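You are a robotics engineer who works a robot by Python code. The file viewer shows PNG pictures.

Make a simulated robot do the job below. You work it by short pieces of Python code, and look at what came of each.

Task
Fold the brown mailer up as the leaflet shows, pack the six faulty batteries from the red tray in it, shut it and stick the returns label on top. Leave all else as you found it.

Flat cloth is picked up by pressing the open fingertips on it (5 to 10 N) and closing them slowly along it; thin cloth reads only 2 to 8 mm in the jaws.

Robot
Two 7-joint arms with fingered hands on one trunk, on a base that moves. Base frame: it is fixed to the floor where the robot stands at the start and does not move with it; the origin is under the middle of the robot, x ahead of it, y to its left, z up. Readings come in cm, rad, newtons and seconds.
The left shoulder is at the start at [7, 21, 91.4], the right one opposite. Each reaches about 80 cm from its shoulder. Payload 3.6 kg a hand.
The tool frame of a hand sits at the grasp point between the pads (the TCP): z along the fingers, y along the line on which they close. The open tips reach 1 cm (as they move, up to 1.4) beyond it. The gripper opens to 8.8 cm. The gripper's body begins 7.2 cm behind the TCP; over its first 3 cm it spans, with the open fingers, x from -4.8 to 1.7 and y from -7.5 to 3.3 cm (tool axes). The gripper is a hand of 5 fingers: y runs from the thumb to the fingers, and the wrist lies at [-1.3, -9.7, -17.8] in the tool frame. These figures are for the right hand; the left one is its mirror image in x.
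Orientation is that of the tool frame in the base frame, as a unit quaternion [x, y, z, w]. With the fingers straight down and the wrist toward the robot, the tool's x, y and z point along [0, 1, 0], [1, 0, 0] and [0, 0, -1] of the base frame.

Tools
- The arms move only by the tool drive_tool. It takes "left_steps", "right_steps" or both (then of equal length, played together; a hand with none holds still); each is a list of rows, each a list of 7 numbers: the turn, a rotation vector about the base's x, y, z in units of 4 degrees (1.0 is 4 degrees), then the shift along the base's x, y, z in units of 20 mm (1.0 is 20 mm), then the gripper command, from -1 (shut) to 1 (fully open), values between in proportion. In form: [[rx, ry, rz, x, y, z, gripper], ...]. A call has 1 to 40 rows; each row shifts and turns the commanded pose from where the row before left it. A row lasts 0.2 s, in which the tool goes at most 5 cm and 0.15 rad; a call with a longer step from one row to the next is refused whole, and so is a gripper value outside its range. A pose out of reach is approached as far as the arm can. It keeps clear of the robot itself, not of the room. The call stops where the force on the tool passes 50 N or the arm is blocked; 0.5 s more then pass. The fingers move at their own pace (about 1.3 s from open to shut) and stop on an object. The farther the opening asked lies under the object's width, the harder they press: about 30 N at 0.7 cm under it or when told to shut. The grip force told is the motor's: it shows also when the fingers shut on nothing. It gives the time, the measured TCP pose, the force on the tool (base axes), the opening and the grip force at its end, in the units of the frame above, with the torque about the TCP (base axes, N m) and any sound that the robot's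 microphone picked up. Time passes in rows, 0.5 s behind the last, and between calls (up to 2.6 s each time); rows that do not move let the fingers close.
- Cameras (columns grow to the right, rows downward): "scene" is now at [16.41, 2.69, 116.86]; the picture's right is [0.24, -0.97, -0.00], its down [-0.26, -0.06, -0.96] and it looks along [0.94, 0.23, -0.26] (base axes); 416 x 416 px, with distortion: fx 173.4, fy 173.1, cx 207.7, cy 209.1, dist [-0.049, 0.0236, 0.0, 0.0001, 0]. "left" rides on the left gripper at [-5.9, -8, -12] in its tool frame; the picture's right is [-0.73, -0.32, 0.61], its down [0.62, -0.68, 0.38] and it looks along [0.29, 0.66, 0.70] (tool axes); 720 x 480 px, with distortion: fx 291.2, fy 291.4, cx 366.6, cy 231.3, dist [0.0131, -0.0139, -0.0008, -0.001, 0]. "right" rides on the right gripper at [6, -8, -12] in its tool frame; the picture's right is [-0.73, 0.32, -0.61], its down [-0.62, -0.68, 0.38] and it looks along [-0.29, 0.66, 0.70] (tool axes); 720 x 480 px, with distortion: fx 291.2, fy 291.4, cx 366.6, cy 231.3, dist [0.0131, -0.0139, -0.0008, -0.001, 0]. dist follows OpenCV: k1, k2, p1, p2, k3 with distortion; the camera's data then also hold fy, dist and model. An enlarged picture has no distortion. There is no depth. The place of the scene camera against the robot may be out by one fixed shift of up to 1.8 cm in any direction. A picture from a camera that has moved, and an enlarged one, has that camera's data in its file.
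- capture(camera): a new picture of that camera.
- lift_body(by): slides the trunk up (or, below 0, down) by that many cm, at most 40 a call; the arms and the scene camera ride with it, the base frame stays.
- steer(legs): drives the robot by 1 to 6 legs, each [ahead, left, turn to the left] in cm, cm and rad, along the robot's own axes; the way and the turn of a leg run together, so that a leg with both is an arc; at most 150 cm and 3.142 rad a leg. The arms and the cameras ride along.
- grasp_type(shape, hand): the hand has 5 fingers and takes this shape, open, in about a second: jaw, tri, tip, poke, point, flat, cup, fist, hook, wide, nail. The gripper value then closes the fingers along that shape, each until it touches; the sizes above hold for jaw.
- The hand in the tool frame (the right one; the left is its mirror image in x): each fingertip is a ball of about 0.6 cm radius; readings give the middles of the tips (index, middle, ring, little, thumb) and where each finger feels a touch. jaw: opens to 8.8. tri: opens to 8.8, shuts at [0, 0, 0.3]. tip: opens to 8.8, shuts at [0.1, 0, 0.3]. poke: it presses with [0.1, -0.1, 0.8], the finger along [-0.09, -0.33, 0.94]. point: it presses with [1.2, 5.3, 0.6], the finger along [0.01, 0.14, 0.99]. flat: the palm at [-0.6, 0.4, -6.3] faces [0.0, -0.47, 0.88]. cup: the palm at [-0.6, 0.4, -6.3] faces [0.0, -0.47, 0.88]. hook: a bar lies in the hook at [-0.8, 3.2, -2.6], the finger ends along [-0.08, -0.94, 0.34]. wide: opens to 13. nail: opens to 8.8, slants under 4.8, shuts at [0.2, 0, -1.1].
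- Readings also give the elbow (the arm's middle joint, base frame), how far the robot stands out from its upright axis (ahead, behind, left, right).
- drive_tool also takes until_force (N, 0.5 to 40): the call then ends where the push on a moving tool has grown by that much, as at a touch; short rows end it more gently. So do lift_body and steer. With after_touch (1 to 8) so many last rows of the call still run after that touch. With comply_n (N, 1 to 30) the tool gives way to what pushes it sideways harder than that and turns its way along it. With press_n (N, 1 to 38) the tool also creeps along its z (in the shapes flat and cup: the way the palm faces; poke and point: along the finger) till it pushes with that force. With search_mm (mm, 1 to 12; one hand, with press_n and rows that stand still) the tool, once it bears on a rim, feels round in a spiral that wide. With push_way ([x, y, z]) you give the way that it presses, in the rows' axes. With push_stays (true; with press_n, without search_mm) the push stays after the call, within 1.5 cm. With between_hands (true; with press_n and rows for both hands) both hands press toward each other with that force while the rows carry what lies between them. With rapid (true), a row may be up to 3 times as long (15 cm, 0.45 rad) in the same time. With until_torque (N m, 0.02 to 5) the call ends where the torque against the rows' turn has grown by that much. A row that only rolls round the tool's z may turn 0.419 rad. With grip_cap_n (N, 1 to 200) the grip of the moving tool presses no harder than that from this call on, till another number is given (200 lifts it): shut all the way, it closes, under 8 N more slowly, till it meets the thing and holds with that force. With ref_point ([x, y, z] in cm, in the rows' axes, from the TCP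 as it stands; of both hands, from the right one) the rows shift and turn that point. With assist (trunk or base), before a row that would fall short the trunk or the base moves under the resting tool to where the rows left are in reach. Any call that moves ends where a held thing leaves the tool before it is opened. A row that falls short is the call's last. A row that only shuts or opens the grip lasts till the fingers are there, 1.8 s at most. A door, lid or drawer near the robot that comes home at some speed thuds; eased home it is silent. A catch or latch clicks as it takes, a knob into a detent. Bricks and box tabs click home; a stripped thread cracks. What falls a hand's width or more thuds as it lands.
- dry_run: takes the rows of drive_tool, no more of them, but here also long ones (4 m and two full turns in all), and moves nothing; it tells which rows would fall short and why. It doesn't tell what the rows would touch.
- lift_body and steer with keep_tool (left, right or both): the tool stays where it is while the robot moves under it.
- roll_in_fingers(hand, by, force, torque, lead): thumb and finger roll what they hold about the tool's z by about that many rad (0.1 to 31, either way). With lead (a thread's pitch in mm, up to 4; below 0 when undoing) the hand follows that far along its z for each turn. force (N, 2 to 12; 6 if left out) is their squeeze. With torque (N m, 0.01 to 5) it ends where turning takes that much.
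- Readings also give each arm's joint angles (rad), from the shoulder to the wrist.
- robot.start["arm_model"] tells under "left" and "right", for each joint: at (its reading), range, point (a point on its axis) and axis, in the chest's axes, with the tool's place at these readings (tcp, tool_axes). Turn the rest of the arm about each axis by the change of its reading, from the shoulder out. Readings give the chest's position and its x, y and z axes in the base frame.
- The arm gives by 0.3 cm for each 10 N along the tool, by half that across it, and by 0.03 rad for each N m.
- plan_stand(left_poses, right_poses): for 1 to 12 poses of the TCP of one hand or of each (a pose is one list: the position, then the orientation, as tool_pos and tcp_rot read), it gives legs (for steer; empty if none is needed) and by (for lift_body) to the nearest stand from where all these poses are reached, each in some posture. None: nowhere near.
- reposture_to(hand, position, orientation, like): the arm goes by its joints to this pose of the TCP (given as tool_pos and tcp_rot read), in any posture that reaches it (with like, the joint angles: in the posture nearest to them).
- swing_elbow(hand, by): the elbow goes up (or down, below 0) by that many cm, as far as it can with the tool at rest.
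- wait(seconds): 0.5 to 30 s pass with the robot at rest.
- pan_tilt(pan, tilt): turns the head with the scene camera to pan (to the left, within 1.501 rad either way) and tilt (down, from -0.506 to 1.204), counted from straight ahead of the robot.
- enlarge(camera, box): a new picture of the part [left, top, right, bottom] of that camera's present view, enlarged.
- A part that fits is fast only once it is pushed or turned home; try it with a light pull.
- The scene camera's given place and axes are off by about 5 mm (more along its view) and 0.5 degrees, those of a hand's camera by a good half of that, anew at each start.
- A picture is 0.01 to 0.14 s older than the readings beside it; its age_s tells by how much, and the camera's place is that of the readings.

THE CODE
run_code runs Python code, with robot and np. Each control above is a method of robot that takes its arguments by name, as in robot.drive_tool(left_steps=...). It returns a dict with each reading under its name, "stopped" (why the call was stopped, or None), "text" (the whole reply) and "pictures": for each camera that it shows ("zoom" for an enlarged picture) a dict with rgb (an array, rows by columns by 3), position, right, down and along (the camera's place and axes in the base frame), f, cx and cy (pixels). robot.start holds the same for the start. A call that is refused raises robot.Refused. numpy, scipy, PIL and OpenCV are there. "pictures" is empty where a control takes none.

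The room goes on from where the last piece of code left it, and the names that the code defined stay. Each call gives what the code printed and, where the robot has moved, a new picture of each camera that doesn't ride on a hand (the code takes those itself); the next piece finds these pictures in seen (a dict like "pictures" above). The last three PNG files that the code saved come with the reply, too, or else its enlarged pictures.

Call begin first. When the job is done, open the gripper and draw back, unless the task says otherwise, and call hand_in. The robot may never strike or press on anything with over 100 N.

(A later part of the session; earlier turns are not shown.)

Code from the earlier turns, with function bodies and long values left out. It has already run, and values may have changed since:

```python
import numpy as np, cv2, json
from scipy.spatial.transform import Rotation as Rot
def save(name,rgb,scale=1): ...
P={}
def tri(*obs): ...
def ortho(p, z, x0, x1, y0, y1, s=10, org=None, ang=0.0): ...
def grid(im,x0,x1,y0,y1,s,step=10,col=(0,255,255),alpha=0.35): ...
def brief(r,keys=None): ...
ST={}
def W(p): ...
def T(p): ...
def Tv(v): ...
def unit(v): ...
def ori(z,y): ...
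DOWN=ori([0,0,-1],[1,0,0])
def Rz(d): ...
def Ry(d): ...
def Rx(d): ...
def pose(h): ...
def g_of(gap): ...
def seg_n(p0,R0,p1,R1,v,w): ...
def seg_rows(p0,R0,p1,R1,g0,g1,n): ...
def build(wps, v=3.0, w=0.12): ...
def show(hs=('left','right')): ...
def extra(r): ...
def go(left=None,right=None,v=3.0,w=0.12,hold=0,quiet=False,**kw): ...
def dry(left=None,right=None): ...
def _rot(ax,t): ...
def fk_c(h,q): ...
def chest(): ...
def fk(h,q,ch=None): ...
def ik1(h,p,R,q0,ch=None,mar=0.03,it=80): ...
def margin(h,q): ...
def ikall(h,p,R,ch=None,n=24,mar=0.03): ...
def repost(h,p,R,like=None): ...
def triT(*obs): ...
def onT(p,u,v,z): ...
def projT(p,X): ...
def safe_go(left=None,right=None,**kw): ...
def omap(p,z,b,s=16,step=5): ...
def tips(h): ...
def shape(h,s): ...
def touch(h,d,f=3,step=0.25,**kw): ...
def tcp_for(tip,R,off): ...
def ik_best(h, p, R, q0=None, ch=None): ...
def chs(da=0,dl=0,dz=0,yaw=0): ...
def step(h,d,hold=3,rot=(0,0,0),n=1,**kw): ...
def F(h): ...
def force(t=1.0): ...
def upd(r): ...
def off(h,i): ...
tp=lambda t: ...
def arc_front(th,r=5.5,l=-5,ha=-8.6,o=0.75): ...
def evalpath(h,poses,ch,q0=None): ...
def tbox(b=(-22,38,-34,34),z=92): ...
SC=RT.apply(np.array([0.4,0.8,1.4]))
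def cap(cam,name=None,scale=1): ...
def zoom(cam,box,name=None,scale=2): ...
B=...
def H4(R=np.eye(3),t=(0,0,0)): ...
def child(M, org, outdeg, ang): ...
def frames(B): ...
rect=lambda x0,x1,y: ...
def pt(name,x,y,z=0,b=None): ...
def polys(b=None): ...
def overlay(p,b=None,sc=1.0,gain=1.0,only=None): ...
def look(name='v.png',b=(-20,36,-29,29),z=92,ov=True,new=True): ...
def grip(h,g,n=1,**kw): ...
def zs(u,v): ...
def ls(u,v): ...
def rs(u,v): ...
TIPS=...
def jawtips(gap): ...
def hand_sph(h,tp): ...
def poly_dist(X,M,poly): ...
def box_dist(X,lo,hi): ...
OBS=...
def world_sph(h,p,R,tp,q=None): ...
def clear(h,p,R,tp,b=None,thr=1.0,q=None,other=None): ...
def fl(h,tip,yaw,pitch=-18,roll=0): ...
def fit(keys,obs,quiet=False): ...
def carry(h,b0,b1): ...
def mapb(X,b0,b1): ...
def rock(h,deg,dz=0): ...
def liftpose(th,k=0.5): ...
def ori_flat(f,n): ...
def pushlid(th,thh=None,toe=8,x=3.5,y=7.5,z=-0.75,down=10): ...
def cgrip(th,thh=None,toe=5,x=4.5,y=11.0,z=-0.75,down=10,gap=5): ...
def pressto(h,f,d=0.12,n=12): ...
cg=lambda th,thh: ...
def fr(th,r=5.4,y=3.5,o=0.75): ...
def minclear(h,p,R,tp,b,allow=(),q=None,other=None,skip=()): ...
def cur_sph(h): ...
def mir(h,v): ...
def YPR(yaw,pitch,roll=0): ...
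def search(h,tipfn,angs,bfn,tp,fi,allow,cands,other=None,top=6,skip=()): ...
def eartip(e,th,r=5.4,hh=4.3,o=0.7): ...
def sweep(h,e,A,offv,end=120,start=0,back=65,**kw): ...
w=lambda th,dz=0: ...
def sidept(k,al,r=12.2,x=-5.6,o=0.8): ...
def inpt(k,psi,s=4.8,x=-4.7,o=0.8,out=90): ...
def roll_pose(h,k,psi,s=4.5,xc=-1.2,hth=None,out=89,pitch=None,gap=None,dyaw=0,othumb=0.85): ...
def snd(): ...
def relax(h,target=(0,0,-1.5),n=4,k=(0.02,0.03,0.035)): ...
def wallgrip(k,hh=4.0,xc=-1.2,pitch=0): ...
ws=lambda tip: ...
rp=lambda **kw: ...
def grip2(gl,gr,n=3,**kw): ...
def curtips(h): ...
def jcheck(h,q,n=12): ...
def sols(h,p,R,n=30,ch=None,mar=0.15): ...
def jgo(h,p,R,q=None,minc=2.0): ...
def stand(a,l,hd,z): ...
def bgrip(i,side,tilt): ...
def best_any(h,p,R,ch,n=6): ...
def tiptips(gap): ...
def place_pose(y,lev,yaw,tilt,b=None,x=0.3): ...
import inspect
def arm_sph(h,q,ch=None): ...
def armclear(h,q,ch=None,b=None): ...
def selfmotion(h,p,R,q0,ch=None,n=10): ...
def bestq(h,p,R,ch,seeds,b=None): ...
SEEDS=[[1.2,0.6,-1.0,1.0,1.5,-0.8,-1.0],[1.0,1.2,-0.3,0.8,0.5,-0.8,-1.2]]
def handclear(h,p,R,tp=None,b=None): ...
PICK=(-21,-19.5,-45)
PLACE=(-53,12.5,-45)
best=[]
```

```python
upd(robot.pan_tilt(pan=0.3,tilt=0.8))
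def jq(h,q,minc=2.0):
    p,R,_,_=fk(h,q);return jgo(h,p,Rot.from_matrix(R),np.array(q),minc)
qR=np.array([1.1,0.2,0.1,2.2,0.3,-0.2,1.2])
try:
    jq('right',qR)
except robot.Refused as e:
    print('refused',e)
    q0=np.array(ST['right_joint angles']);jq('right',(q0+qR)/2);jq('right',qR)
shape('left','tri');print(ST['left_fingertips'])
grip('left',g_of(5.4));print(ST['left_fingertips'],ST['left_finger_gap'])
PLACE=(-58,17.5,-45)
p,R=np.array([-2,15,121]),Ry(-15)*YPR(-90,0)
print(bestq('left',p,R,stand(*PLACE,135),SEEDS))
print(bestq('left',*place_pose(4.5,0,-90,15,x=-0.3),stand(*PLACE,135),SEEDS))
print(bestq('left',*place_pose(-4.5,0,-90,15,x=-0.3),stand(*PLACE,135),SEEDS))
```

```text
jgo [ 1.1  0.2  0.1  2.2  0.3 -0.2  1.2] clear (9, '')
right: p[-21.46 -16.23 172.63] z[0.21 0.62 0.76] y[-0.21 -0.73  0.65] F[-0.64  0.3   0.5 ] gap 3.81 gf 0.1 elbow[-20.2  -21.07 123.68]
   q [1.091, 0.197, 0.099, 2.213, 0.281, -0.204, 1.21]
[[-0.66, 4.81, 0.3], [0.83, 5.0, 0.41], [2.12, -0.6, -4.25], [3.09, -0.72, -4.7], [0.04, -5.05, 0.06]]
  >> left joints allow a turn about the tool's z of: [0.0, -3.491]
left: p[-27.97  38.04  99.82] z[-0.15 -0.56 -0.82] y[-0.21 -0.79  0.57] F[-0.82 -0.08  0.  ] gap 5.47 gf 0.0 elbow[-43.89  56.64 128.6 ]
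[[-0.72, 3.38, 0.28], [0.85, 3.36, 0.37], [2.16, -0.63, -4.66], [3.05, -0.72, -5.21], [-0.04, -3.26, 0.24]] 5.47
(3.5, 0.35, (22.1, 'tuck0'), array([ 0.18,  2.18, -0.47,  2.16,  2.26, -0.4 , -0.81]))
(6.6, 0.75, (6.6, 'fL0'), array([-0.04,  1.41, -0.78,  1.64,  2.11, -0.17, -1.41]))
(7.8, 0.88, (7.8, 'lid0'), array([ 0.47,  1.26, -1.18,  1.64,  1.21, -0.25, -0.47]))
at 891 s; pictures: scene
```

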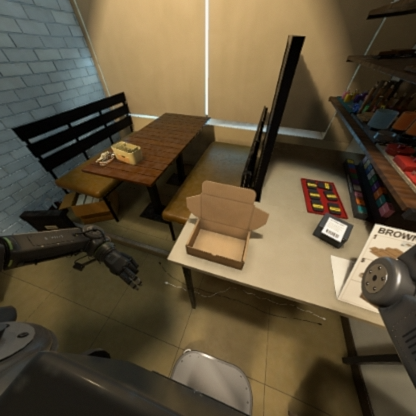

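```python
TIPS['tri']=np.array([[0.7,4.9,0.3],[-0.85,5.0,0.4],[-2.14,-0.6,-4.4],[-3.07,-0.72,-4.9],[0,-5.0,0.1]])
def tritips(gap):
    t=TIPS['tri'].copy();t[0,1]=t[1,1]=gap/2+0.6;t[4,1]=-gap/2-0.55;return t
def sweep(q,cz,s0=PICK,s1=PLACE,n=12):
    ra=[];rh=[]
    for t in np.linspace(0,1,n):
        ch=stand(*(np.array(s0)*(1-t)+np.array(s1)*t),cz);p,R,_,_=fk('left',q,ch)
        ra.append(armclear('left',q,ch));rh.append(minclear('left',p,Rot.from_matrix(R),tritips(7),B))
    return min(ra),min(rh)
for cz in(130,136):
  for pc in([29,-28,108],[29,-26,112]):
    R=Ry(-12)*YPR(-90,0);print(cz,pc)
    S=selfmotion('left',np.array(pc),R,[0.5,1.3,-0.9,1.8,1.3,-0.6,-0.5],stand(*PICK,cz),n=8);S.sort(key=lambda q:q[0])
    for q in S[::3]:
        print('  ',np.round(q,2),round(margin('left',q),2),fk('left',q,stand(*PICK,cz))[2][3],sweep(q,cz))
```

```text
130 [29, -28, 108]
   [-0.27  2.02 -0.13  2.31  1.21 -0.35  0.26] 0.21 [ 22.73   5.8  141.8 ] ((6.8, 'partition8'), (2.43, 'fR/thumb'))
   [-0.13  1.65 -0.08  2.31  1.27 -0.72  0.01] 0.21 [ 22.53   9.99 131.84] ((6.5, 'tuck1'), (2.43, 'fR/thumb'))
   [ 0.28  1.58 -0.45  2.31  1.27 -0.78 -0.02] 0.21 [ 22.31  10.34 129.87] ((6.0, 'tuck2'), (2.43, 'fR/thumb'))
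   [ 0.74  1.58 -0.92  2.31  1.27 -0.79 -0.03] 0.21 [ 22.29  10.36 129.69] ((5.9, 'tuck2'), (2.45, 'fR/thumb'))
   [ 1.21  1.58 -1.38  2.31  1.27 -0.79 -0.03] 0.21 [ 22.28  10.37 129.59] ((5.9, 'tuck2'), (2.44, 'fR/thumb'))
   [ 1.68  1.58 -1.85  2.31  1.27 -0.8  -0.03] 0.21 [ 22.28  10.37 129.53] ((5.9, 'tuck2'), (2.44, 'fR/thumb'))
130 [29, -26, 112]
   [-0.13  2.35 -0.33  2.34  2.   -0.07 -0.39] 0.17 [ 18.39   2.69 150.37] ((10.0, 'tuck0'), (4.37, 'fR/thumb'))
   [-0.02  2.15 -0.31  2.34  1.62 -0.29 -0.08] 0.17 [ 19.39   6.97 145.88] ((9.1, 'partition5'), (4.36, 'fR/thumb'))
   [ 0.31  1.81 -0.45  2.34  1.49 -0.66 -0.1 ] 0.17 [ 20.37  11.43 136.64] ((7.9, 'partition4'), (4.36, 'fR/thumb'))
   [ 0.78  1.7  -0.85  2.34  1.46 -0.81 -0.12] 0.17 [ 20.5   12.17 132.55] ((7.7, 'partition4'), (4.36, 'fR/thumb'))
   [ 1.26  1.67 -1.3   2.34  1.44 -0.87 -0.13] 0.17 [ 20.51  12.3  130.82] ((7.7, 'partition4'), (4.36, 'fR/thumb'))
   [ 1.74  1.66 -1.75  2.34  1.43 -0.91 -0.14] 0.17 [ 20.5   12.32 129.52] ((7.1, 'tuck8'), (4.36, 'fR/thumb'))
136 [29, -28, 108]
   [-0.17  1.18 -0.01  2.25  1.07 -1.   -0.21] 0.26 [ 19.29   9.99 123.89] ((1.4, 'tuck8'), (2.43, 'fR/thumb'))
   [-0.14  0.89  0.12  2.25  1.01 -1.26 -0.37] 0.16 [ 15.89   7.48 116.86] ((-5.5, 'tuck8'), (2.43, 'fR/thumb'))
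   [ 0.18  1.49 -0.53  2.25  1.07 -0.71 -0.  ] 0.26 [ 22.45   9.85 132.5 ] ((6.6, 'tuck1'), (2.43, 'fR/thumb'))
   [ 0.63  1.52 -1.    2.25  1.07 -0.67  0.03] 0.26 [ 22.81   9.58 133.71] ((6.5, 'partition5'), (2.43, 'fR/thumb'))
   [ 1.09  1.53 -1.47  2.25  1.06 -0.65  0.05] 0.26 [ 22.99   9.41 134.33] ((6.4, 'partition5'), (2.43, 'fR/thumb'))
   [ 1.56  1.52 -1.95  2.25  1.06 -0.63  0.07] 0.26 [ 23.15   9.25 134.9 ] ((6.3, 'partition5'), (2.43, 'fR/thumb'))
136 [29, -26, 112]
   [-0.3   2.13 -0.27  2.31  0.79 -0.18  0.66] 0.2 [ 22.43   4.12 150.21] ((7.1, 'partition8'), (4.36, 'fR/thumb'))
   [-0.18  1.94 -0.27  2.31  1.15 -0.35  0.21] 0.2 [ 22.33   7.72 145.81] ((7.0, 'partition5'), (4.36, 'fR/thumb'))
   [ 0.19  1.71 -0.52  2.31  1.24 -0.59 -0.  ] 0.2 [ 21.63  10.85 139.36] ((7.3, 'partition4'), (4.36, 'fR/thumb'))
   [ 0.67  1.65 -0.95  2.31  1.24 -0.67 -0.05] 0.2 [ 21.28  11.48 137.18] ((7.4, 'partition4'), (4.36, 'fR/thumb'))
   [ 1.15  1.64 -1.41  2.31  1.24 -0.7  -0.07] 0.2 [ 21.1   11.71 136.11] ((7.5, 'partition4'), (4.36, 'fR/thumb'))
   [ 1.62  1.64 -1.87  2.31  1.24 -0.74 -0.08] 0.2 [ 20.93  11.87 135.21] ((7.5, 'partition4'), (4.36, 'fR/thumb'))
at 891 s; pictures: none, as the robot has not moved
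```

```python
def base_now():
    x,y,th=ST['robot x, y, heading'];p=T([x,y,0]);return p[0],p[1],np.degrees(th)-70.5
def to_stand(a,l,hd,split=False,**kw):
    a0,l0,h0=base_now();d=Rz(-h0).apply([a-a0,l-l0,0]);dh=np.radians(hd-h0)
    if abs(dh)>0.06 or split: legs=[[float(d[0]),float(d[1]),0.0],[0.0,0.0,float(dh)]]
    else:
        d=Rz(-np.degrees(dh)/2).apply(d);legs=[[float(d[0]),float(d[1]),float(dh)]]
    r=upd(robot.steer(legs=legs,**kw));print('base',np.round(base_now(),2),'chest',chest()[0],'stopped',r['stopped']);snd();return r
def trunk_to(z,**kw):
    r=upd(robot.lift_body(by=float(z-chest()[0][2]),**kw));print('chest',chest()[0],r['stopped']);return r
def qL(): return np.array(ST['left_joint angles'])
def statL(): print('  q',qL(),'margin',round(margin('left',qL()),2),'elbow',T(ST['left_elbow']),'arm',armclear('left',qL()),'hand',minclear('left',*pose('left'),curtips('left'),B,skip=('desk','base','table')))
trunk_to(138.5)
S=selfmotion('left',np.array([-2,11.5,121.]),Ry(-12)*YPR(-90,0),[0.5,1.3,-0.9,1.8,1.3,-0.6,-0.5],stand(*PLACE,138.5),n=8);S.sort(key=lambda q:q[0])
for q in S[::2]: print('  ',np.round(q,2),round(margin('left',q),2),fk('left',q,stand(*PICK,138.5))[2][3],sweep(q,138.5),jcheck('left',q))
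```

```text
chest [-55.16   5.91 138.24] None
   [-0.14  2.19 -0.28  2.11  2.32 -0.28 -0.8 ] 0.38 [ 20.24   5.04 155.11] ((6.9, 'partition4'), (4.71, 'tuck/thumb')) (9, '')
   [-0.07  2.06 -0.25  2.11  2.01 -0.4  -0.55] 0.4 [ 20.71   7.41 151.96] ((6.0, 'partition4'), (4.71, 'tuck/thumb')) (9, '')
   [ 0.07  1.85 -0.25  2.11  1.78 -0.61 -0.41] 0.4 [ 21.22   9.98 146.57] ((5.1, 'partition4'), (4.71, 'tuck/thumb')) (9, '')
   [ 0.33  1.7  -0.41  2.11  1.66 -0.78 -0.37] 0.4 [ 21.44  11.06 141.95] ((4.8, 'partition4'), (4.71, 'tuck/thumb')) (9, '')
   [ 0.65  1.64 -0.69  2.11  1.62 -0.84 -0.37] 0.4 [ 21.46  11.24 140.22] ((4.8, 'partition4'), (4.7, 'tuck/thumb')) (9, '')
   [ 0.97  1.63 -0.99  2.11  1.6  -0.87 -0.36] 0.4 [ 21.48  11.27 139.42] ((4.8, 'partition4'), (4.71, 'tuck/thumb')) (9, '')
   [ 1.29  1.62 -1.3   2.11  1.59 -0.89 -0.36] 0.4 [ 21.49  11.28 138.91] ((4.8, 'partition4'), (4.71, 'tuck/thumb')) (9, '')
   [ 1.6   1.62 -1.6   2.11  1.59 -0.9  -0.36] 0.4 [ 21.5   11.27 138.49] ((4.8, 'partition4'), (4.72, 'tuck/thumb')) (9, '')
   [ 1.92  1.62 -1.91  2.11  1.58 -0.92 -0.36] 0.4 [ 21.49  11.28 138.06] ((4.8, 'partition4'), (4.71, 'tuck/thumb')) (9, '')
at 892 s; pictures: scene
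```

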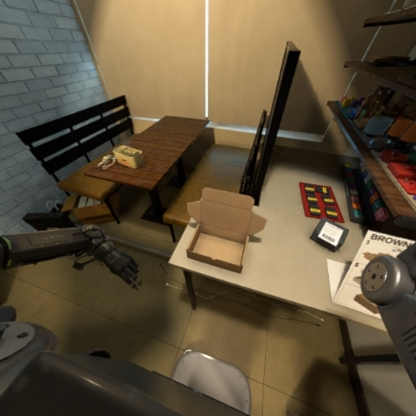

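```python
CAR=np.array([63,-7.])
S=selfmotion('left',np.array([PLACE[0]+CAR[0],PLACE[1]+CAR[1],121.]),Ry(-12)*YPR(-90,0),[0.5,1.3,-0.9,1.8,1.3,-0.6,-0.5],stand(*PLACE,138.3),n=8);S.sort(key=lambda q:q[0])
for q in S[::2]: print('  ',np.round(q,2),round(margin('left',q),2),fk('left',q,stand(*PICK,138.3))[2][3],sweep(q,138.3),jcheck('left',q))
qC=min(S,key=lambda q:abs(q[0]-0.75));print(qC)
jq('left',qC);statL()
```

```text
[ 0.37  1.07  0.02  1.81  1.35 -1.41 -0.59] 0.0 [ 23.43   3.99 125.83] ((3.4, 'tuck8'), (3.79, 'tuck/thumb')) (9, '')
   [ 0.37  1.07  0.02  1.81  1.35 -1.41 -0.59] 0.0 [ 23.44   3.99 125.84] ((3.4, 'tuck8'), (3.8, 'tuck/thumb')) (9, '')
   [ 0.38  1.18 -0.08  1.81  1.43 -1.31 -0.57] 0.11 [ 23.69   5.52 128.35] ((2.9, 'partition5'), (3.8, 'tuck/thumb')) (9, '')
   [ 0.51  1.36 -0.35  1.81  1.57 -1.12 -0.56] 0.3 [ 23.98   7.34 133.1 ] ((2.2, 'partition5'), (3.8, 'tuck/thumb')) (9, '')
   [ 0.76  1.43 -0.68  1.81  1.64 -1.02 -0.56] 0.39 [ 24.05   7.83 135.58] ((2.1, 'partition5'), (3.8, 'tuck/thumb')) (9, '')
   [ 1.05  1.47 -1.    1.81  1.68 -0.97 -0.57] 0.44 [ 24.07   7.96 136.89] ((2.1, 'partition5'), (3.8, 'tuck/thumb')) (9, '')
   [ 1.35  1.48 -1.32  1.81  1.7  -0.94 -0.57] 0.47 [ 24.07   8.01 137.78] ((2.1, 'partition5'), (3.8, 'tuck/thumb')) (9, '')
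   [ 1.64  1.48 -1.64  1.81  1.73 -0.91 -0.58] 0.5 [ 24.06   8.02 138.55] ((2.1, 'partition5'), (3.8, 'tuck/thumb')) (9, '')
   [ 1.94  1.47 -1.96  1.81  1.75 -0.88 -0.58] 0.53 [ 24.05   8.01 139.35] ((2.1, 'partition5'), (3.8, 'tuck/thumb')) (9, '')
[ 0.76  1.43 -0.68  1.81  1.64 -1.02 -0.56]
jgo [ 0.76  1.43 -0.68  1.81  1.64 -1.02 -0.56] clear (9, '')
left: p[ -5.96  45.99 120.77] z[ 0.15  0.14 -0.98] y[ 0.71 -0.7   0.  ] F[-0.74 -0.9  -0.4 ] gap 5.46 gf 0.0 elbow[-43.41  56.89 135.77]
   q [0.723, 1.44, -0.637, 1.813, 1.644, -1.018, -0.571]
  q [ 0.72  1.44 -0.64  1.81  1.64 -1.02 -0.57] margin 0.4 elbow [-43.41  56.89 135.77] arm (36.9, 'tuck0') hand (9, '')
at 895 s; pictures: scene
```

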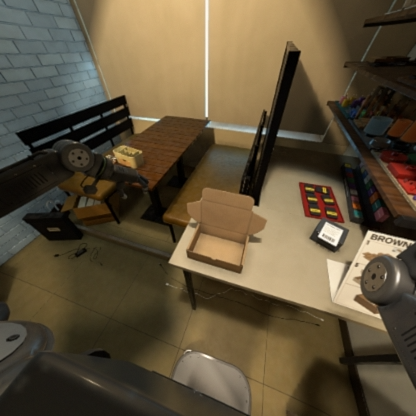

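```python
to_stand(*PLACE);statL()
def line(s): return (PICK[0]-0.7071*s,PICK[1]+0.7071*s,-45)
to_stand(*line(22));statL()
upd(robot.pan_tilt(pan=0.35,tilt=0.85))
pa=cap('scene','a.png',2);pl=cap('left','b.png')
```

```text
base [-58.13  17.39 -45.63] chest [-57.36  17.44 138.35] stopped None
  q [ 0.72  1.44 -0.64  1.81  1.64 -1.02 -0.57] margin 0.39 elbow [-12.26  44.05 135.7 ] arm (18.6, 'tuck0') hand (4.37, 'tuck/thumb')
base [-36.03  -4.06 -45.18] chest [-35.66  -4.12 138.4 ] stopped None
  q [ 0.72  1.44 -0.64  1.81  1.64 -1.02 -0.57] margin 0.39 elbow [  9.33  22.89 135.6 ] arm (7.2, 'partition0') hand (7.11, 'partition/wrist')
at 903 s; pictures: scene, a.png, b.png
```

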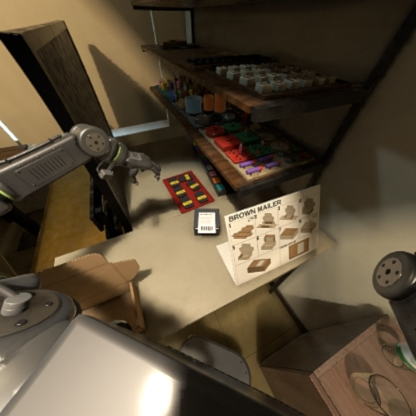

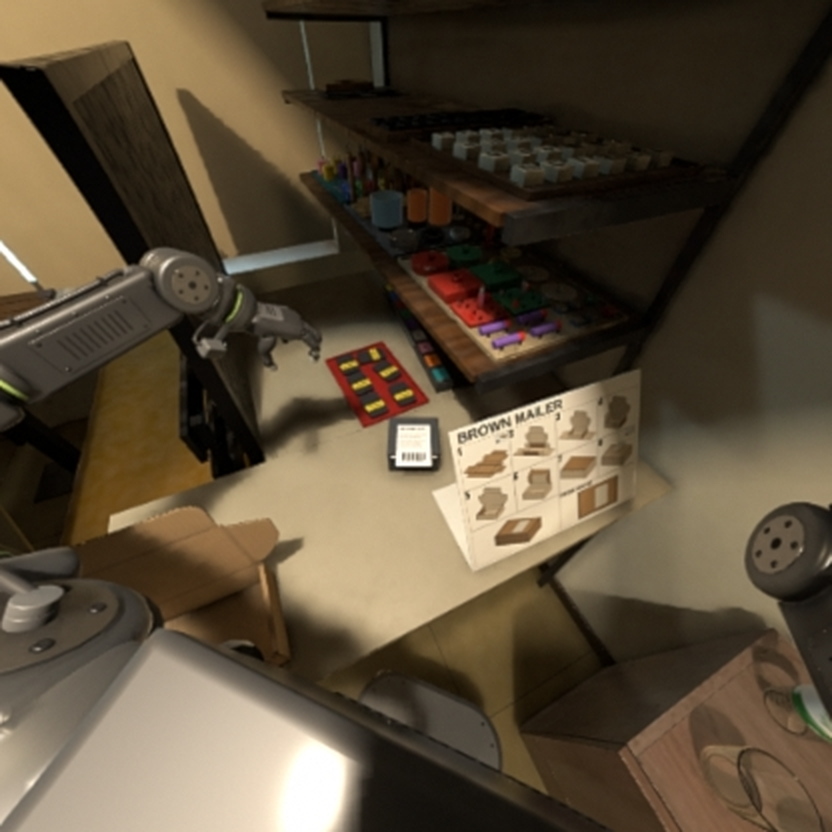

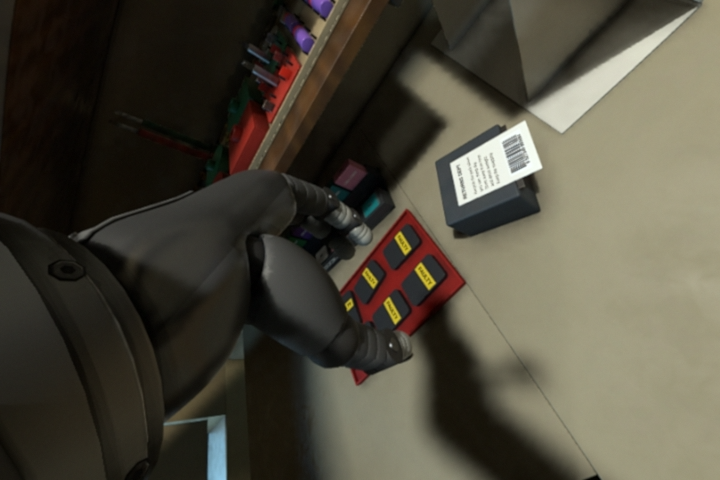

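```python
print('cab floor',onT(pa,523/2,730/2,0),'partition foot',onT(pa,265/2,462/2,88.15),onT(pa,215/2,478/2,88.15))
for z in(70,80,90): print(z,onT(pa,620/2,750/2,z))
print('leaflet',onT(pa,472/2,571/2,88.15))
to_stand(*line(10));statL()
pa=cap('scene','a.png',2);pl=cap('left','b.png')
```

```text
cab floor [-42.85 -42.74   0.  ] partition foot [35.57  2.48 88.15] [35.94 14.24 88.15]
70 [-44.08 -43.52  70.  ]
80 [-41.73 -39.85  80.  ]
90 [-39.38 -36.18  90.  ]
leaflet [ -8.13 -30.26  88.15]
base [-27.45 -12.6  -45.29] chest [-27.69 -12.63 138.38] stopped None
  q [ 0.72  1.44 -0.64  1.81  1.64 -1.02 -0.57] margin 0.39 elbow [ 17.3   14.59 135.33] arm (4.4, 'partition2') hand (8.62, 'partition/wrist')
at 905 s; pictures: scene, a.png, b.png
```

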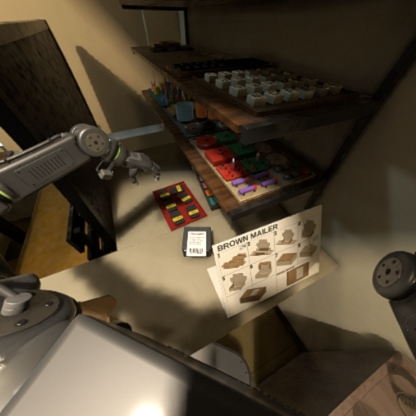

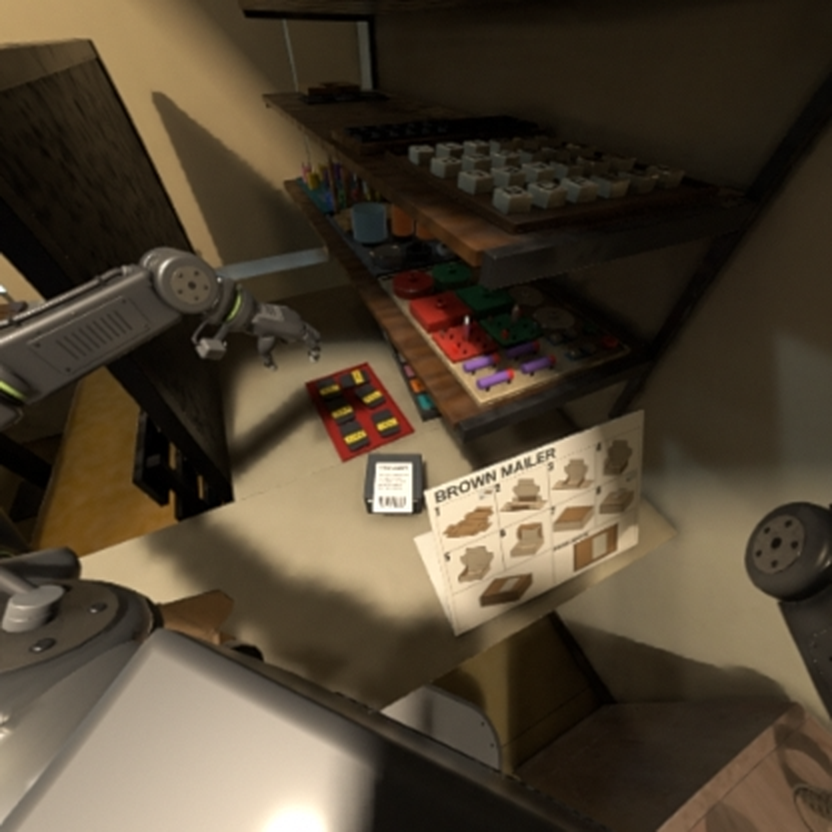

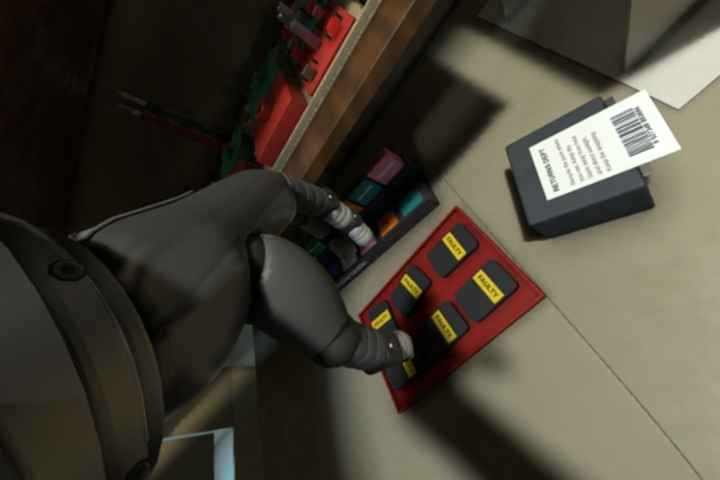

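```python
from scipy.spatial.transform import Slerp
def mgo(p,R=None,seg=6.0,lim=1.5,v=3.0,**kw):
    h='left';p0,R0=pose(h);p=np.array(p,float);R=R or R0
    n=max(1,int(np.ceil(np.linalg.norm(p-p0)/seg)),int(np.ceil((R*R0.inv()).magnitude()/0.35)))
    sl=Slerp([0,1],Rot.concatenate([R0,R]));lo=(99,'')
    for k in range(1,n+1):
        r=safe_go(left=(p0+(p-p0)*k/n,sl(k/n)),quiet=True,v=v,**kw)
        c=armclear(h,qL());lo=min(lo,c)
        if r['stopped'] or c[0]<lim: statL();raise RuntimeError(f'stop {r["stopped"]} {c}')
    print('at',pose(h)[0],'F',F(h),'gap',ST['left_finger_gap'],'q',qL(),'elbow',T(ST['left_elbow']),'least arm',lo)
def Rg(yw,tilt): return Rz(yw)*Ry(-tilt)*Rz(-90)*DOWN
mgo([41,-26,110],Rg(0,10));statL()
trunk_to(132,keep_tool='left');statL()
mgo([43,-28,101],Rg(0,10));statL()
pl=cap('left','b.png',2)
```

```text
at [ 41.16 -26.11 109.99] F [-0.07  0.5   0.1 ] gap 5.46 q [ 0.78  1.04 -0.72  1.37  1.48 -1.01 -0.77] elbow [ 19.88   5.73 127.9 ] least arm (3.9, 'partition3')
  q [ 0.78  1.04 -0.72  1.37  1.48 -1.01 -0.77] margin 0.4 elbow [ 19.88   5.73 127.9 ] arm (4.8, 'partition4') hand (5.52, 'shelf/f1')
chest [-27.57 -12.73 132.05] None
  q [ 0.89  1.07 -0.7   1.42  1.48 -1.14 -0.7 ] margin 0.28 elbow [ 20.36   5.64 123.71] arm (4.4, 'partition4') hand (5.55, 'shelf/f1')
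at [ 42.89 -28.   100.98] F [ 0.55  0.83 -0.5 ] gap 5.46 q [ 0.82  0.92 -0.73  1.19  1.45 -1.   -0.86] elbow [ 20.15   2.17 120.23] least arm (4.7, 'tuck10')
  q [ 0.82  0.92 -0.73  1.19  1.45 -1.   -0.86] margin 0.42 elbow [ 20.15   2.17 120.23] arm (4.7, 'tuck10') hand (8.39, 'shelf/palm')
at 912 s; pictures: scene, b.png
```

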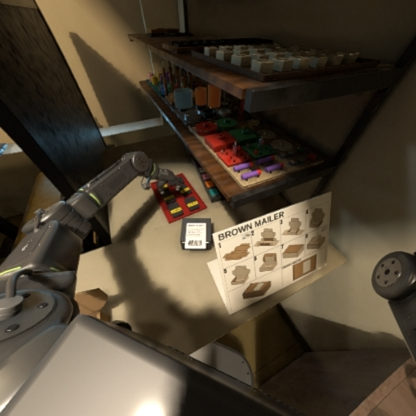

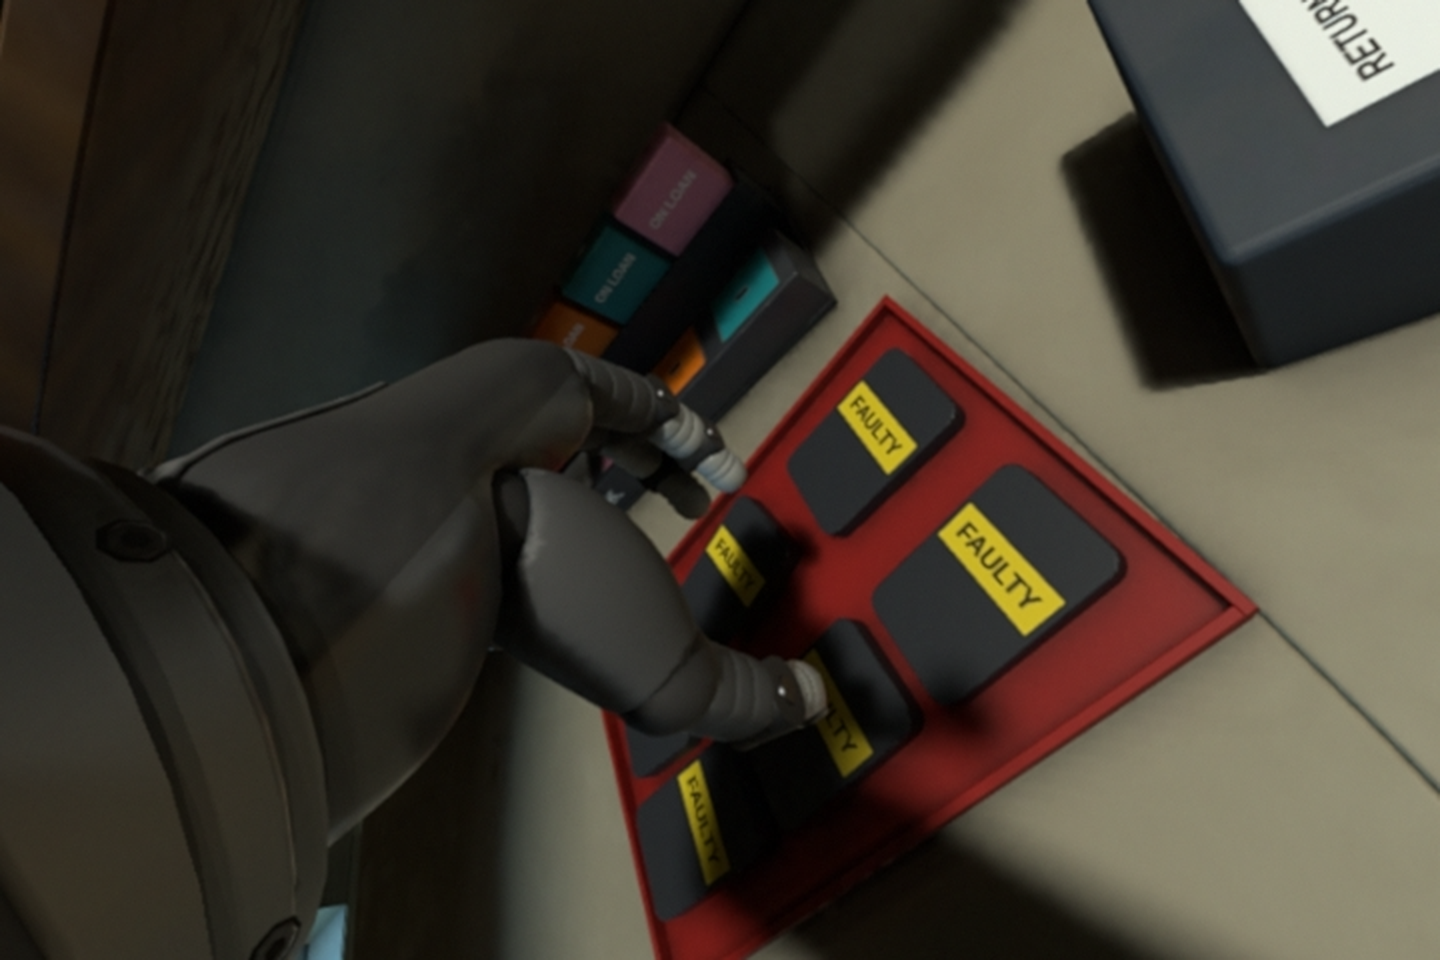

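```python
pA=pl
mgo([50,-24,101],Rg(0,12))
pB=cap('left','b.png',2)
import cv2
def yellow(p):
    im=p['rgb'].astype(float);m=((im[...,0]>45)&(im[...,1]>0.72*im[...,0])&(im[...,2]<0.42*im[...,1])).astype(np.uint8)
    m=cv2.morphologyEx(m,cv2.MORPH_CLOSE,np.ones((3,3),np.uint8));cs,_=cv2.findContours(m,cv2.RETR_EXTERNAL,cv2.CHAIN_APPROX_NONE)
    return [cv2.convexHull(c)[:,0,:].astype(float) for c in cs if cv2.contourArea(c)>80]
def labs(p,z,pr=True):
    out=[]
    for c in yellow(p):
        X=np.array([onT(p,u,v,z)[:2] for u,v in c],np.float32);(a,l),(w,hh),an=cv2.minAreaRect(X)
        if w<hh: w,hh,an=hh,w,an+90
        an=(an-90+90)%180-90
        out.append((a,l,w,hh,an))
        if pr: print('   ',np.round(out[-1],2))
    return out
for z in(89.4,89.8,90.2):
    print(z);labs(pA,z);print('  --');labs(pB,z)
```

```text
at [ 50.01 -23.98 100.68] F [-0.22  0.03  0.3 ] gap 5.46 q [ 0.97  0.82 -0.68  0.72  1.51 -1.07 -1.26] elbow [ 21.17  -1.69 121.16] least arm (5.1, 'partition4')
89.4
    [ 60.2  -27.56   5.13   2.17  -0.72]
    [ 50.09 -26.32   1.87   1.56 -85.31]
    [ 52.37 -38.41   3.71   2.2   14.86]
    [ 40.53 -28.72   5.25   2.03   3.64]
    [ 41.03 -37.58   5.36   2.08   1.53]
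  --
    [ 61.99 -36.8    5.66   2.32  86.81]
    [ 50.21 -28.21   5.3    2.08   5.45]
    [ 52.06 -37.7    5.5    2.14  13.47]
    [ 40.37 -28.78   5.29   1.98   4.07]
    [ 40.85 -37.68   5.36   2.07   1.2 ]
89.8
    [ 59.75 -27.42   5.04   2.13  -0.72]
    [ 49.82 -26.21   1.84   1.53 -85.31]
    [ 52.06 -38.09   3.65   2.16  14.86]
    [ 40.43 -28.56   5.16   1.99   3.64]
    [ 40.92 -37.26   5.27   2.05   1.53]
  --
    [ 61.61 -36.42   5.56   2.28  86.81]
    [ 50.05 -27.98   5.2    2.04   5.45]
    [ 51.87 -37.3    5.4    2.1   13.47]
    [ 40.39 -28.54   5.19   1.95   4.07]
    [ 40.87 -37.28   5.26   2.03   1.2 ]
90.2
    [ 59.3  -27.29   4.95   2.09  -0.72]
    [ 49.55 -26.09   1.81   1.5  -85.31]
    [ 51.75 -37.76   3.58   2.12  14.86]
    [ 40.33 -28.41   5.06   1.96   3.64]
    [ 40.81 -36.95   5.17   2.01   1.53]
  --
    [ 61.24 -36.03   5.45   2.24  86.81]
    [ 49.9  -27.75   5.11   2.01   5.45]
    [ 51.68 -36.9    5.3    2.07  13.47]
    [ 40.41 -28.3    5.09   1.91   4.07]
    [ 40.88 -36.88   5.16   1.99   1.2 ]
at 914 s; pictures: scene, b.png
```

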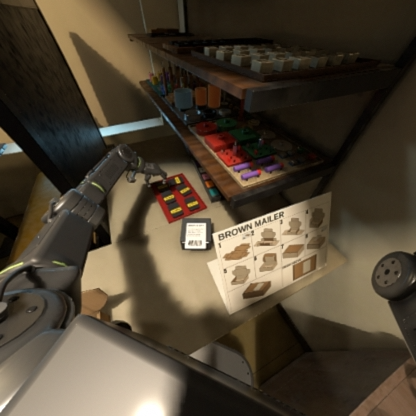

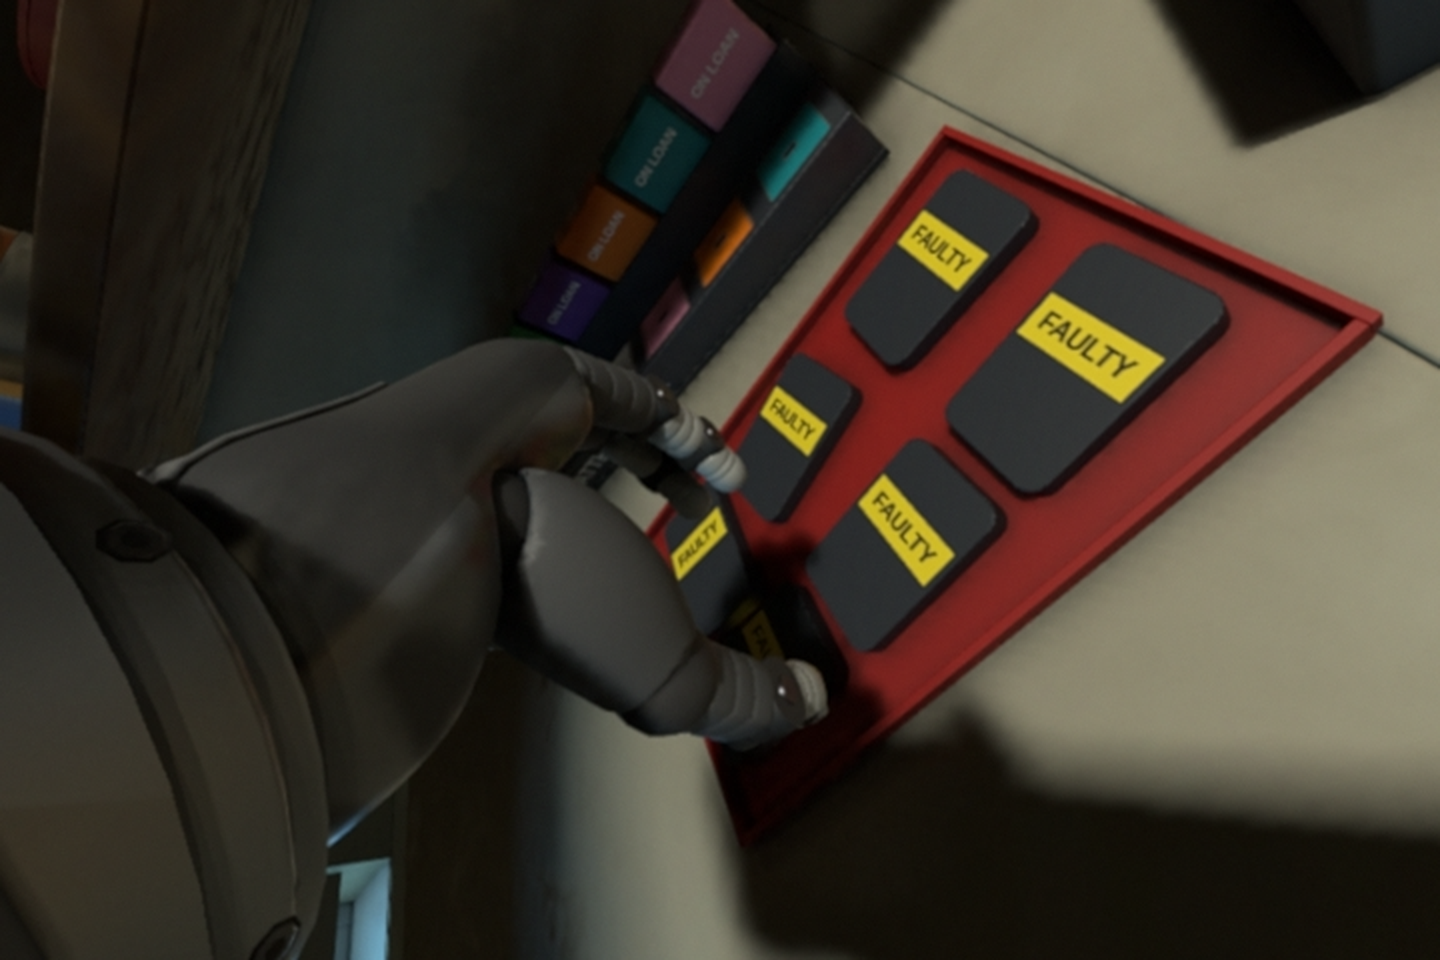

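```python
def bright(p,g=1.6):
    q=dict(p);q['rgb']=(255*(p['rgb']/255.)**(1/g)).astype(np.uint8);return q
bb=(33,68,-44,-19)
save('m.png',np.hstack([omap(bright(pA),89.85,bb,s=30,step=2),omap(bright(pB),89.85,bb,s=30,step=2)]))
zz=zoom('left',(440,80,680,300),'z.png',1)
```

```text
at 914 s; pictures: m.png, z.png
```

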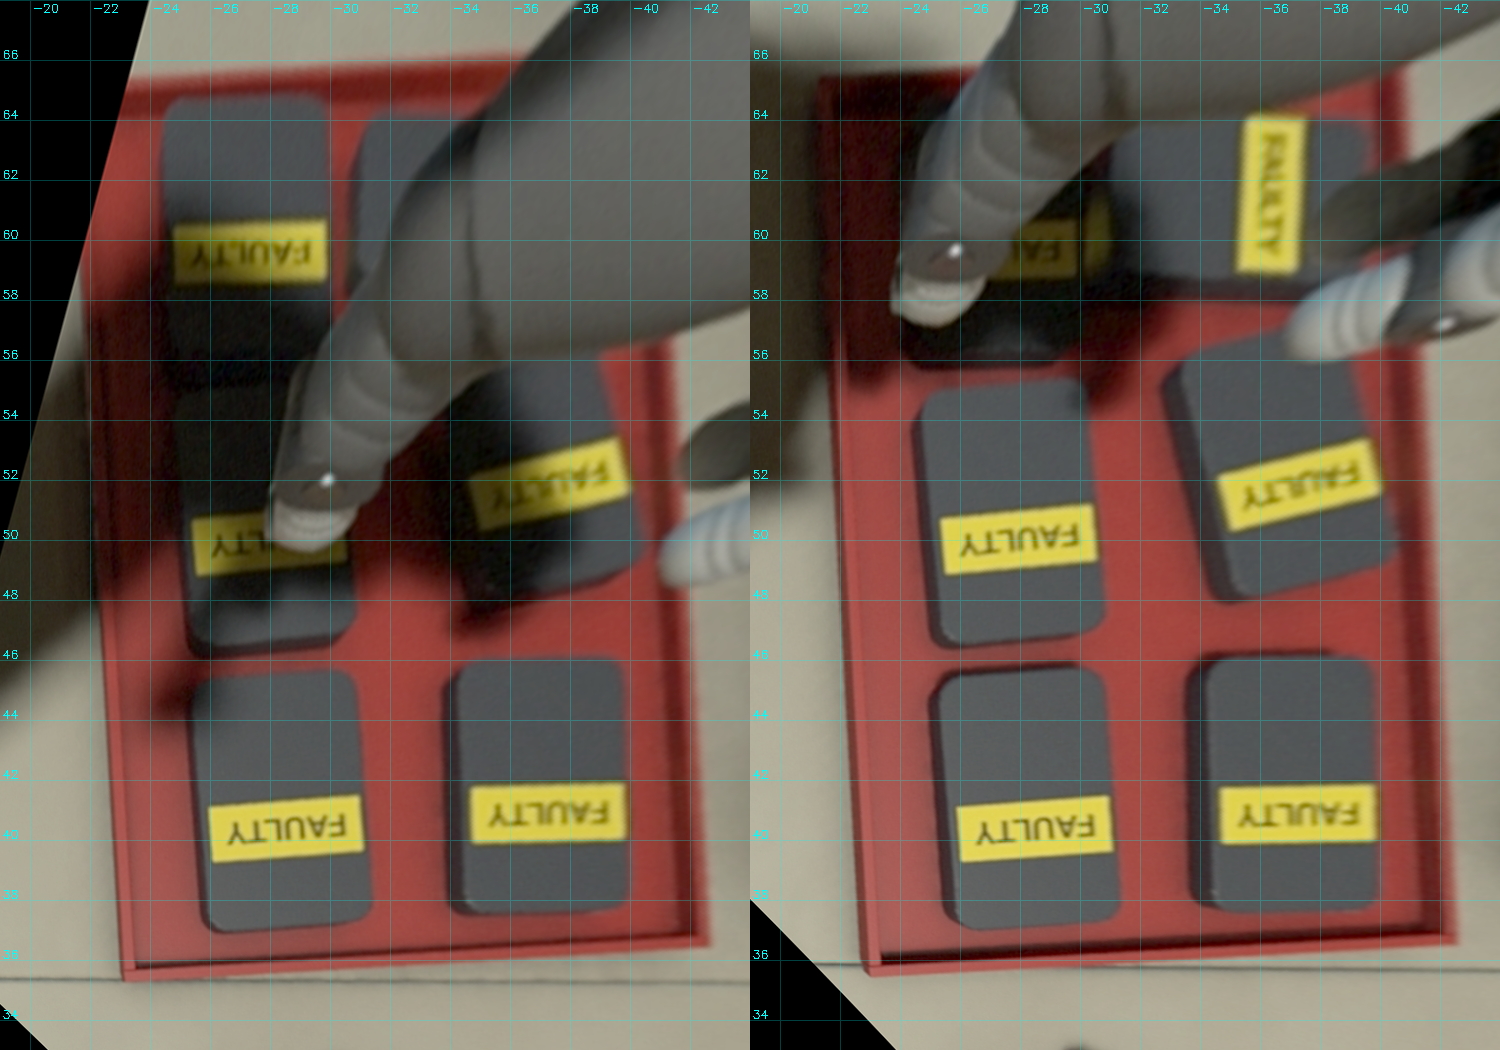

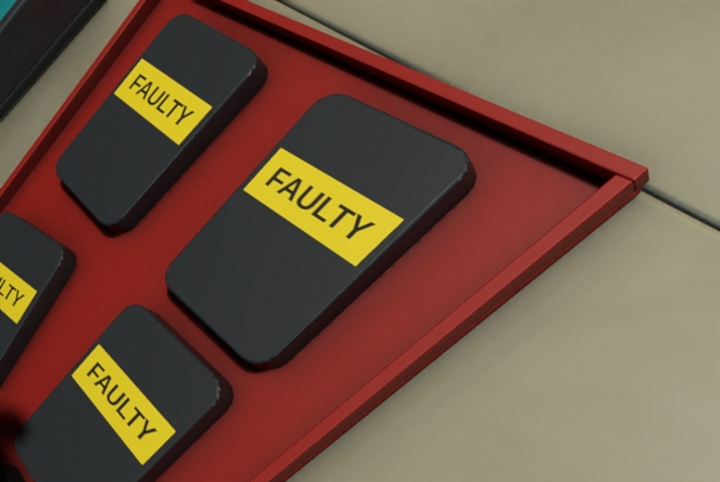

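```python
BAT={1:(41.35,-28.5,3.8),2:(41.85,-37.2,1.3),3:(51.0,-27.95,5.4),4:(52.8,-37.05,13.5),5:(60.6,-27.4,-0.7),6:(61.5,-35.5,-93)}
def lowtips():
    t=tips('left');print('  tips',np.round(t[[0,1,4]],2).tolist(),[l for l in ST['text'].split('\n') if 'touch' in l]);return t
grip('left',g_of(3.0))
a,l,yw=BAT[1]
mgo([a,l,93],Rg(yw,4));lowtips()
touch('left',[0,0,-4],f=1.5,step=0.15);lowtips()
mgo([a,l,92.5],Rg(yw,4))
grip('left',g_of(7.2));lowtips()
pl=cap('left','b.png',2)
```

```text
>> left joints allow a turn about the tool's z of: [0.175, -1.92]
left: p[ 50.   -23.98 100.69] z[ 0.21  0.   -0.98] y[ 0. -1. -0.] F[-1.41 -0.82 -0.1 ] gap 2.89 gf 0.0 elbow[ 21.17  -1.69 121.16]
at [ 41.33 -28.54  92.92] F [-0.2   0.57 -0.5 ] gap 3.04 q [ 0.74  0.81 -0.74  1.    1.49 -0.91 -0.92] elbow [ 18.75   0.31 116.97] least arm (4.3, 'tuck10')
  tips [[40.76, -30.66, 92.45], [42.29, -30.58, 92.68], [41.22, -26.27, 92.78]] []
  >> left joints allow a turn about the tool's z of: [0.349, -1.745] | stopped in row 19 (left hand): the force on the tool changed by as much as was asked; the commanded pose now lies on the row's line, as far along as the tool got | left_touch: [[-1.12, 2.13, 0.99], -, -, -, -]
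left: p[ 41.31 -28.42  90.6 ] z[ 0.07  0.   -1.  ] y[ 0.06 -1.    0.  ] F[0.03 0.22 1.5 ] gap 3.07 gf 0.0 elbow[ 18.41  -0.75 116.27]
  tips [[40.68, -30.54, 90.24], [42.27, -30.46, 90.37], [41.2, -26.15, 90.45]] ['left_touch: [[-1.12, 2.13, 0.99], -, -, -, -]']
at [ 41.25 -28.43  92.67] F [-0.29  0.53 -0.2 ] gap 3.08 q [ 0.75  0.79 -0.73  0.98  1.49 -0.92 -0.94] elbow [ 18.61  -0.07 116.54] least arm (4.5, 'tuck10')
  >> left joints allow a turn about the tool's z of: [0.349, -1.745]
left: p[ 41.26 -28.46  92.66] z[ 0.06  0.01 -1.  ] y[ 0.06 -1.   -0.  ] F[0.09 0.03 0.1 ] gap 7.11 gf 0.1 elbow[ 18.51  -0.44 116.71]
  tips [[40.95, -32.67, 92.19], [42.38, -32.6, 92.4], [41.02, -24.3, 92.41]] []
at 924 s; pictures: scene, b.png
```

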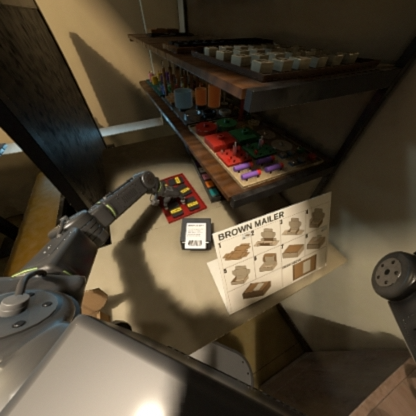

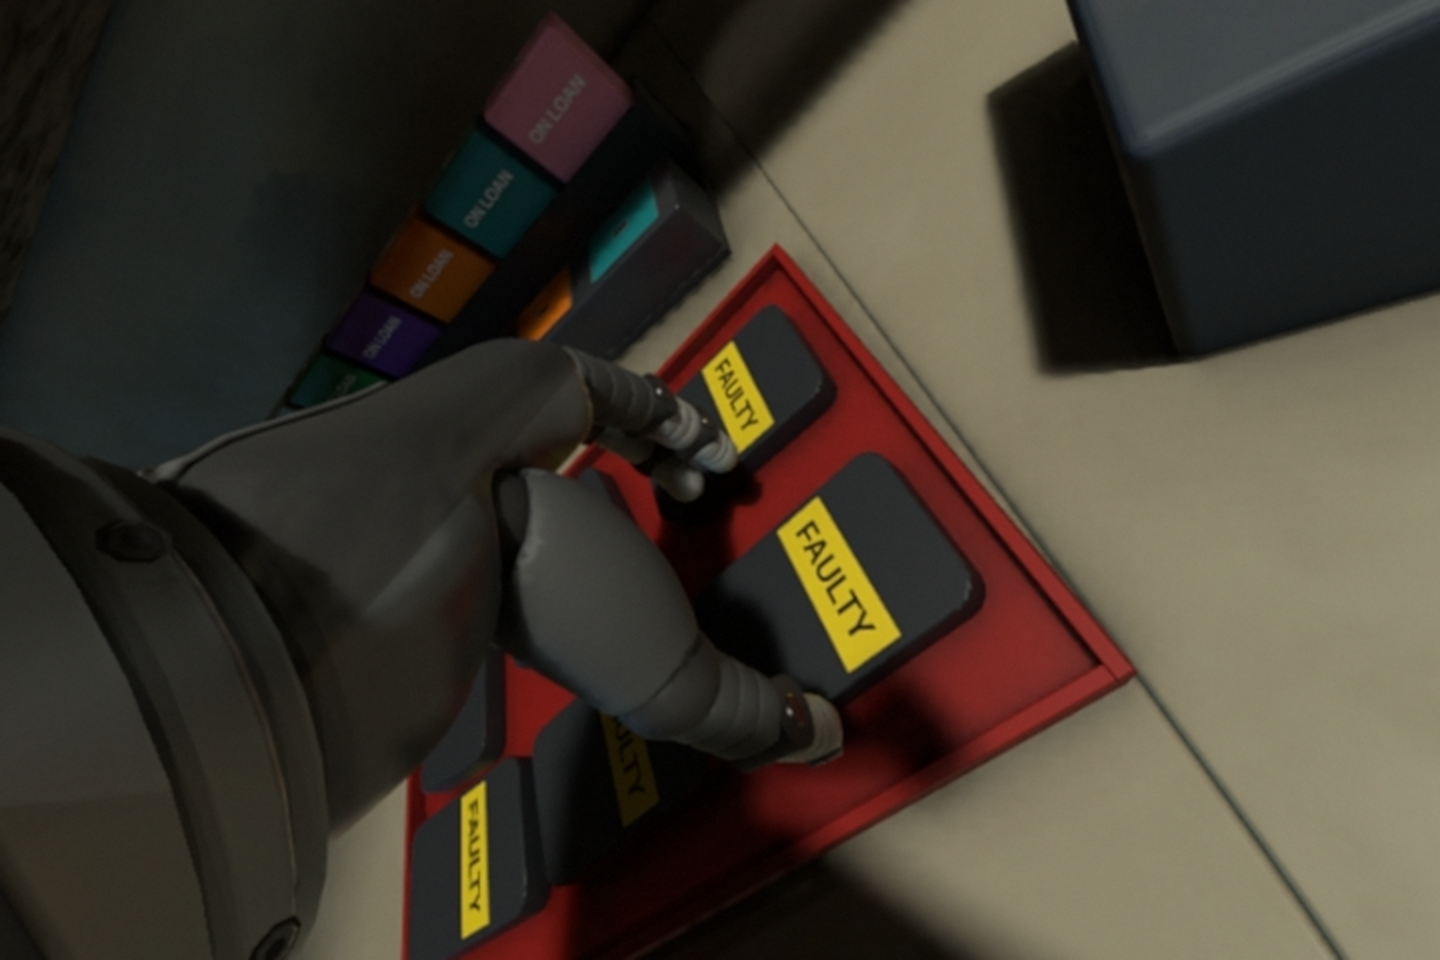

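```python
labs(pl,89.6);labs(pB,89.6);labs(pA,89.6)
mgo([a,-28.55,90.6],Rg(yw,2))
touch('left',[0,0,-2.2],f=1.5,step=0.12);lowtips()
pl=cap('left','b.png',2)
```

```text
[ 59.71 -27.52   5.27   2.12   1.75]
    [ 40.43 -28.7    5.22   1.99   4.39]
    [ 40.97 -37.49   5.31   2.07   1.62]
    [ 61.8  -36.61   5.61   2.3   86.81]
    [ 50.13 -28.09   5.25   2.06   5.45]
    [ 51.96 -37.5    5.45   2.12  13.47]
    [ 40.38 -28.66   5.24   1.96   4.07]
    [ 40.86 -37.48   5.31   2.05   1.2 ]
    [ 59.97 -27.49   5.09   2.15  -0.72]
    [ 49.95 -26.26   1.86   1.55 -85.31]
    [ 52.21 -38.25   3.68   2.18  14.86]
    [ 40.48 -28.64   5.2    2.01   3.64]
    [ 40.97 -37.42   5.31   2.06   1.53]
at [ 41.48 -28.69  90.45] F [0.04 1.08 0.3 ] gap 7.14 q [ 0.76  0.73 -0.72  0.85  1.52 -0.92 -1.03] elbow [ 18.2   -2.27 115.89] least arm (5.3, 'tuck10')
  >> left joints allow a turn about the tool's z of: [0.175, -1.92] | stopped in row 12 (left hand): the force on the tool changed by as much as was asked; the commanded pose now lies on the row's line, as far along as the tool got | left_touch: [-, [0.35, 4.24, 1.07], -, -, -]
left: p[ 41.38 -28.61  89.45] z[ 0.04  0.   -1.  ] y[ 0.06 -1.   -0.  ] F[-0.38 -0.13  1.5 ] gap 7.18 gf 0.1 elbow[ 18.33  -2.85 115.72]
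  tips [[41.06, -32.82, 88.99], [42.5, -32.74, 89.17], [41.13, -24.26, 89.2]] ['left_touch: [-, [0.35, 4.24, 1.07], -, -, -]']
at 928 s; pictures: scene, b.png
```

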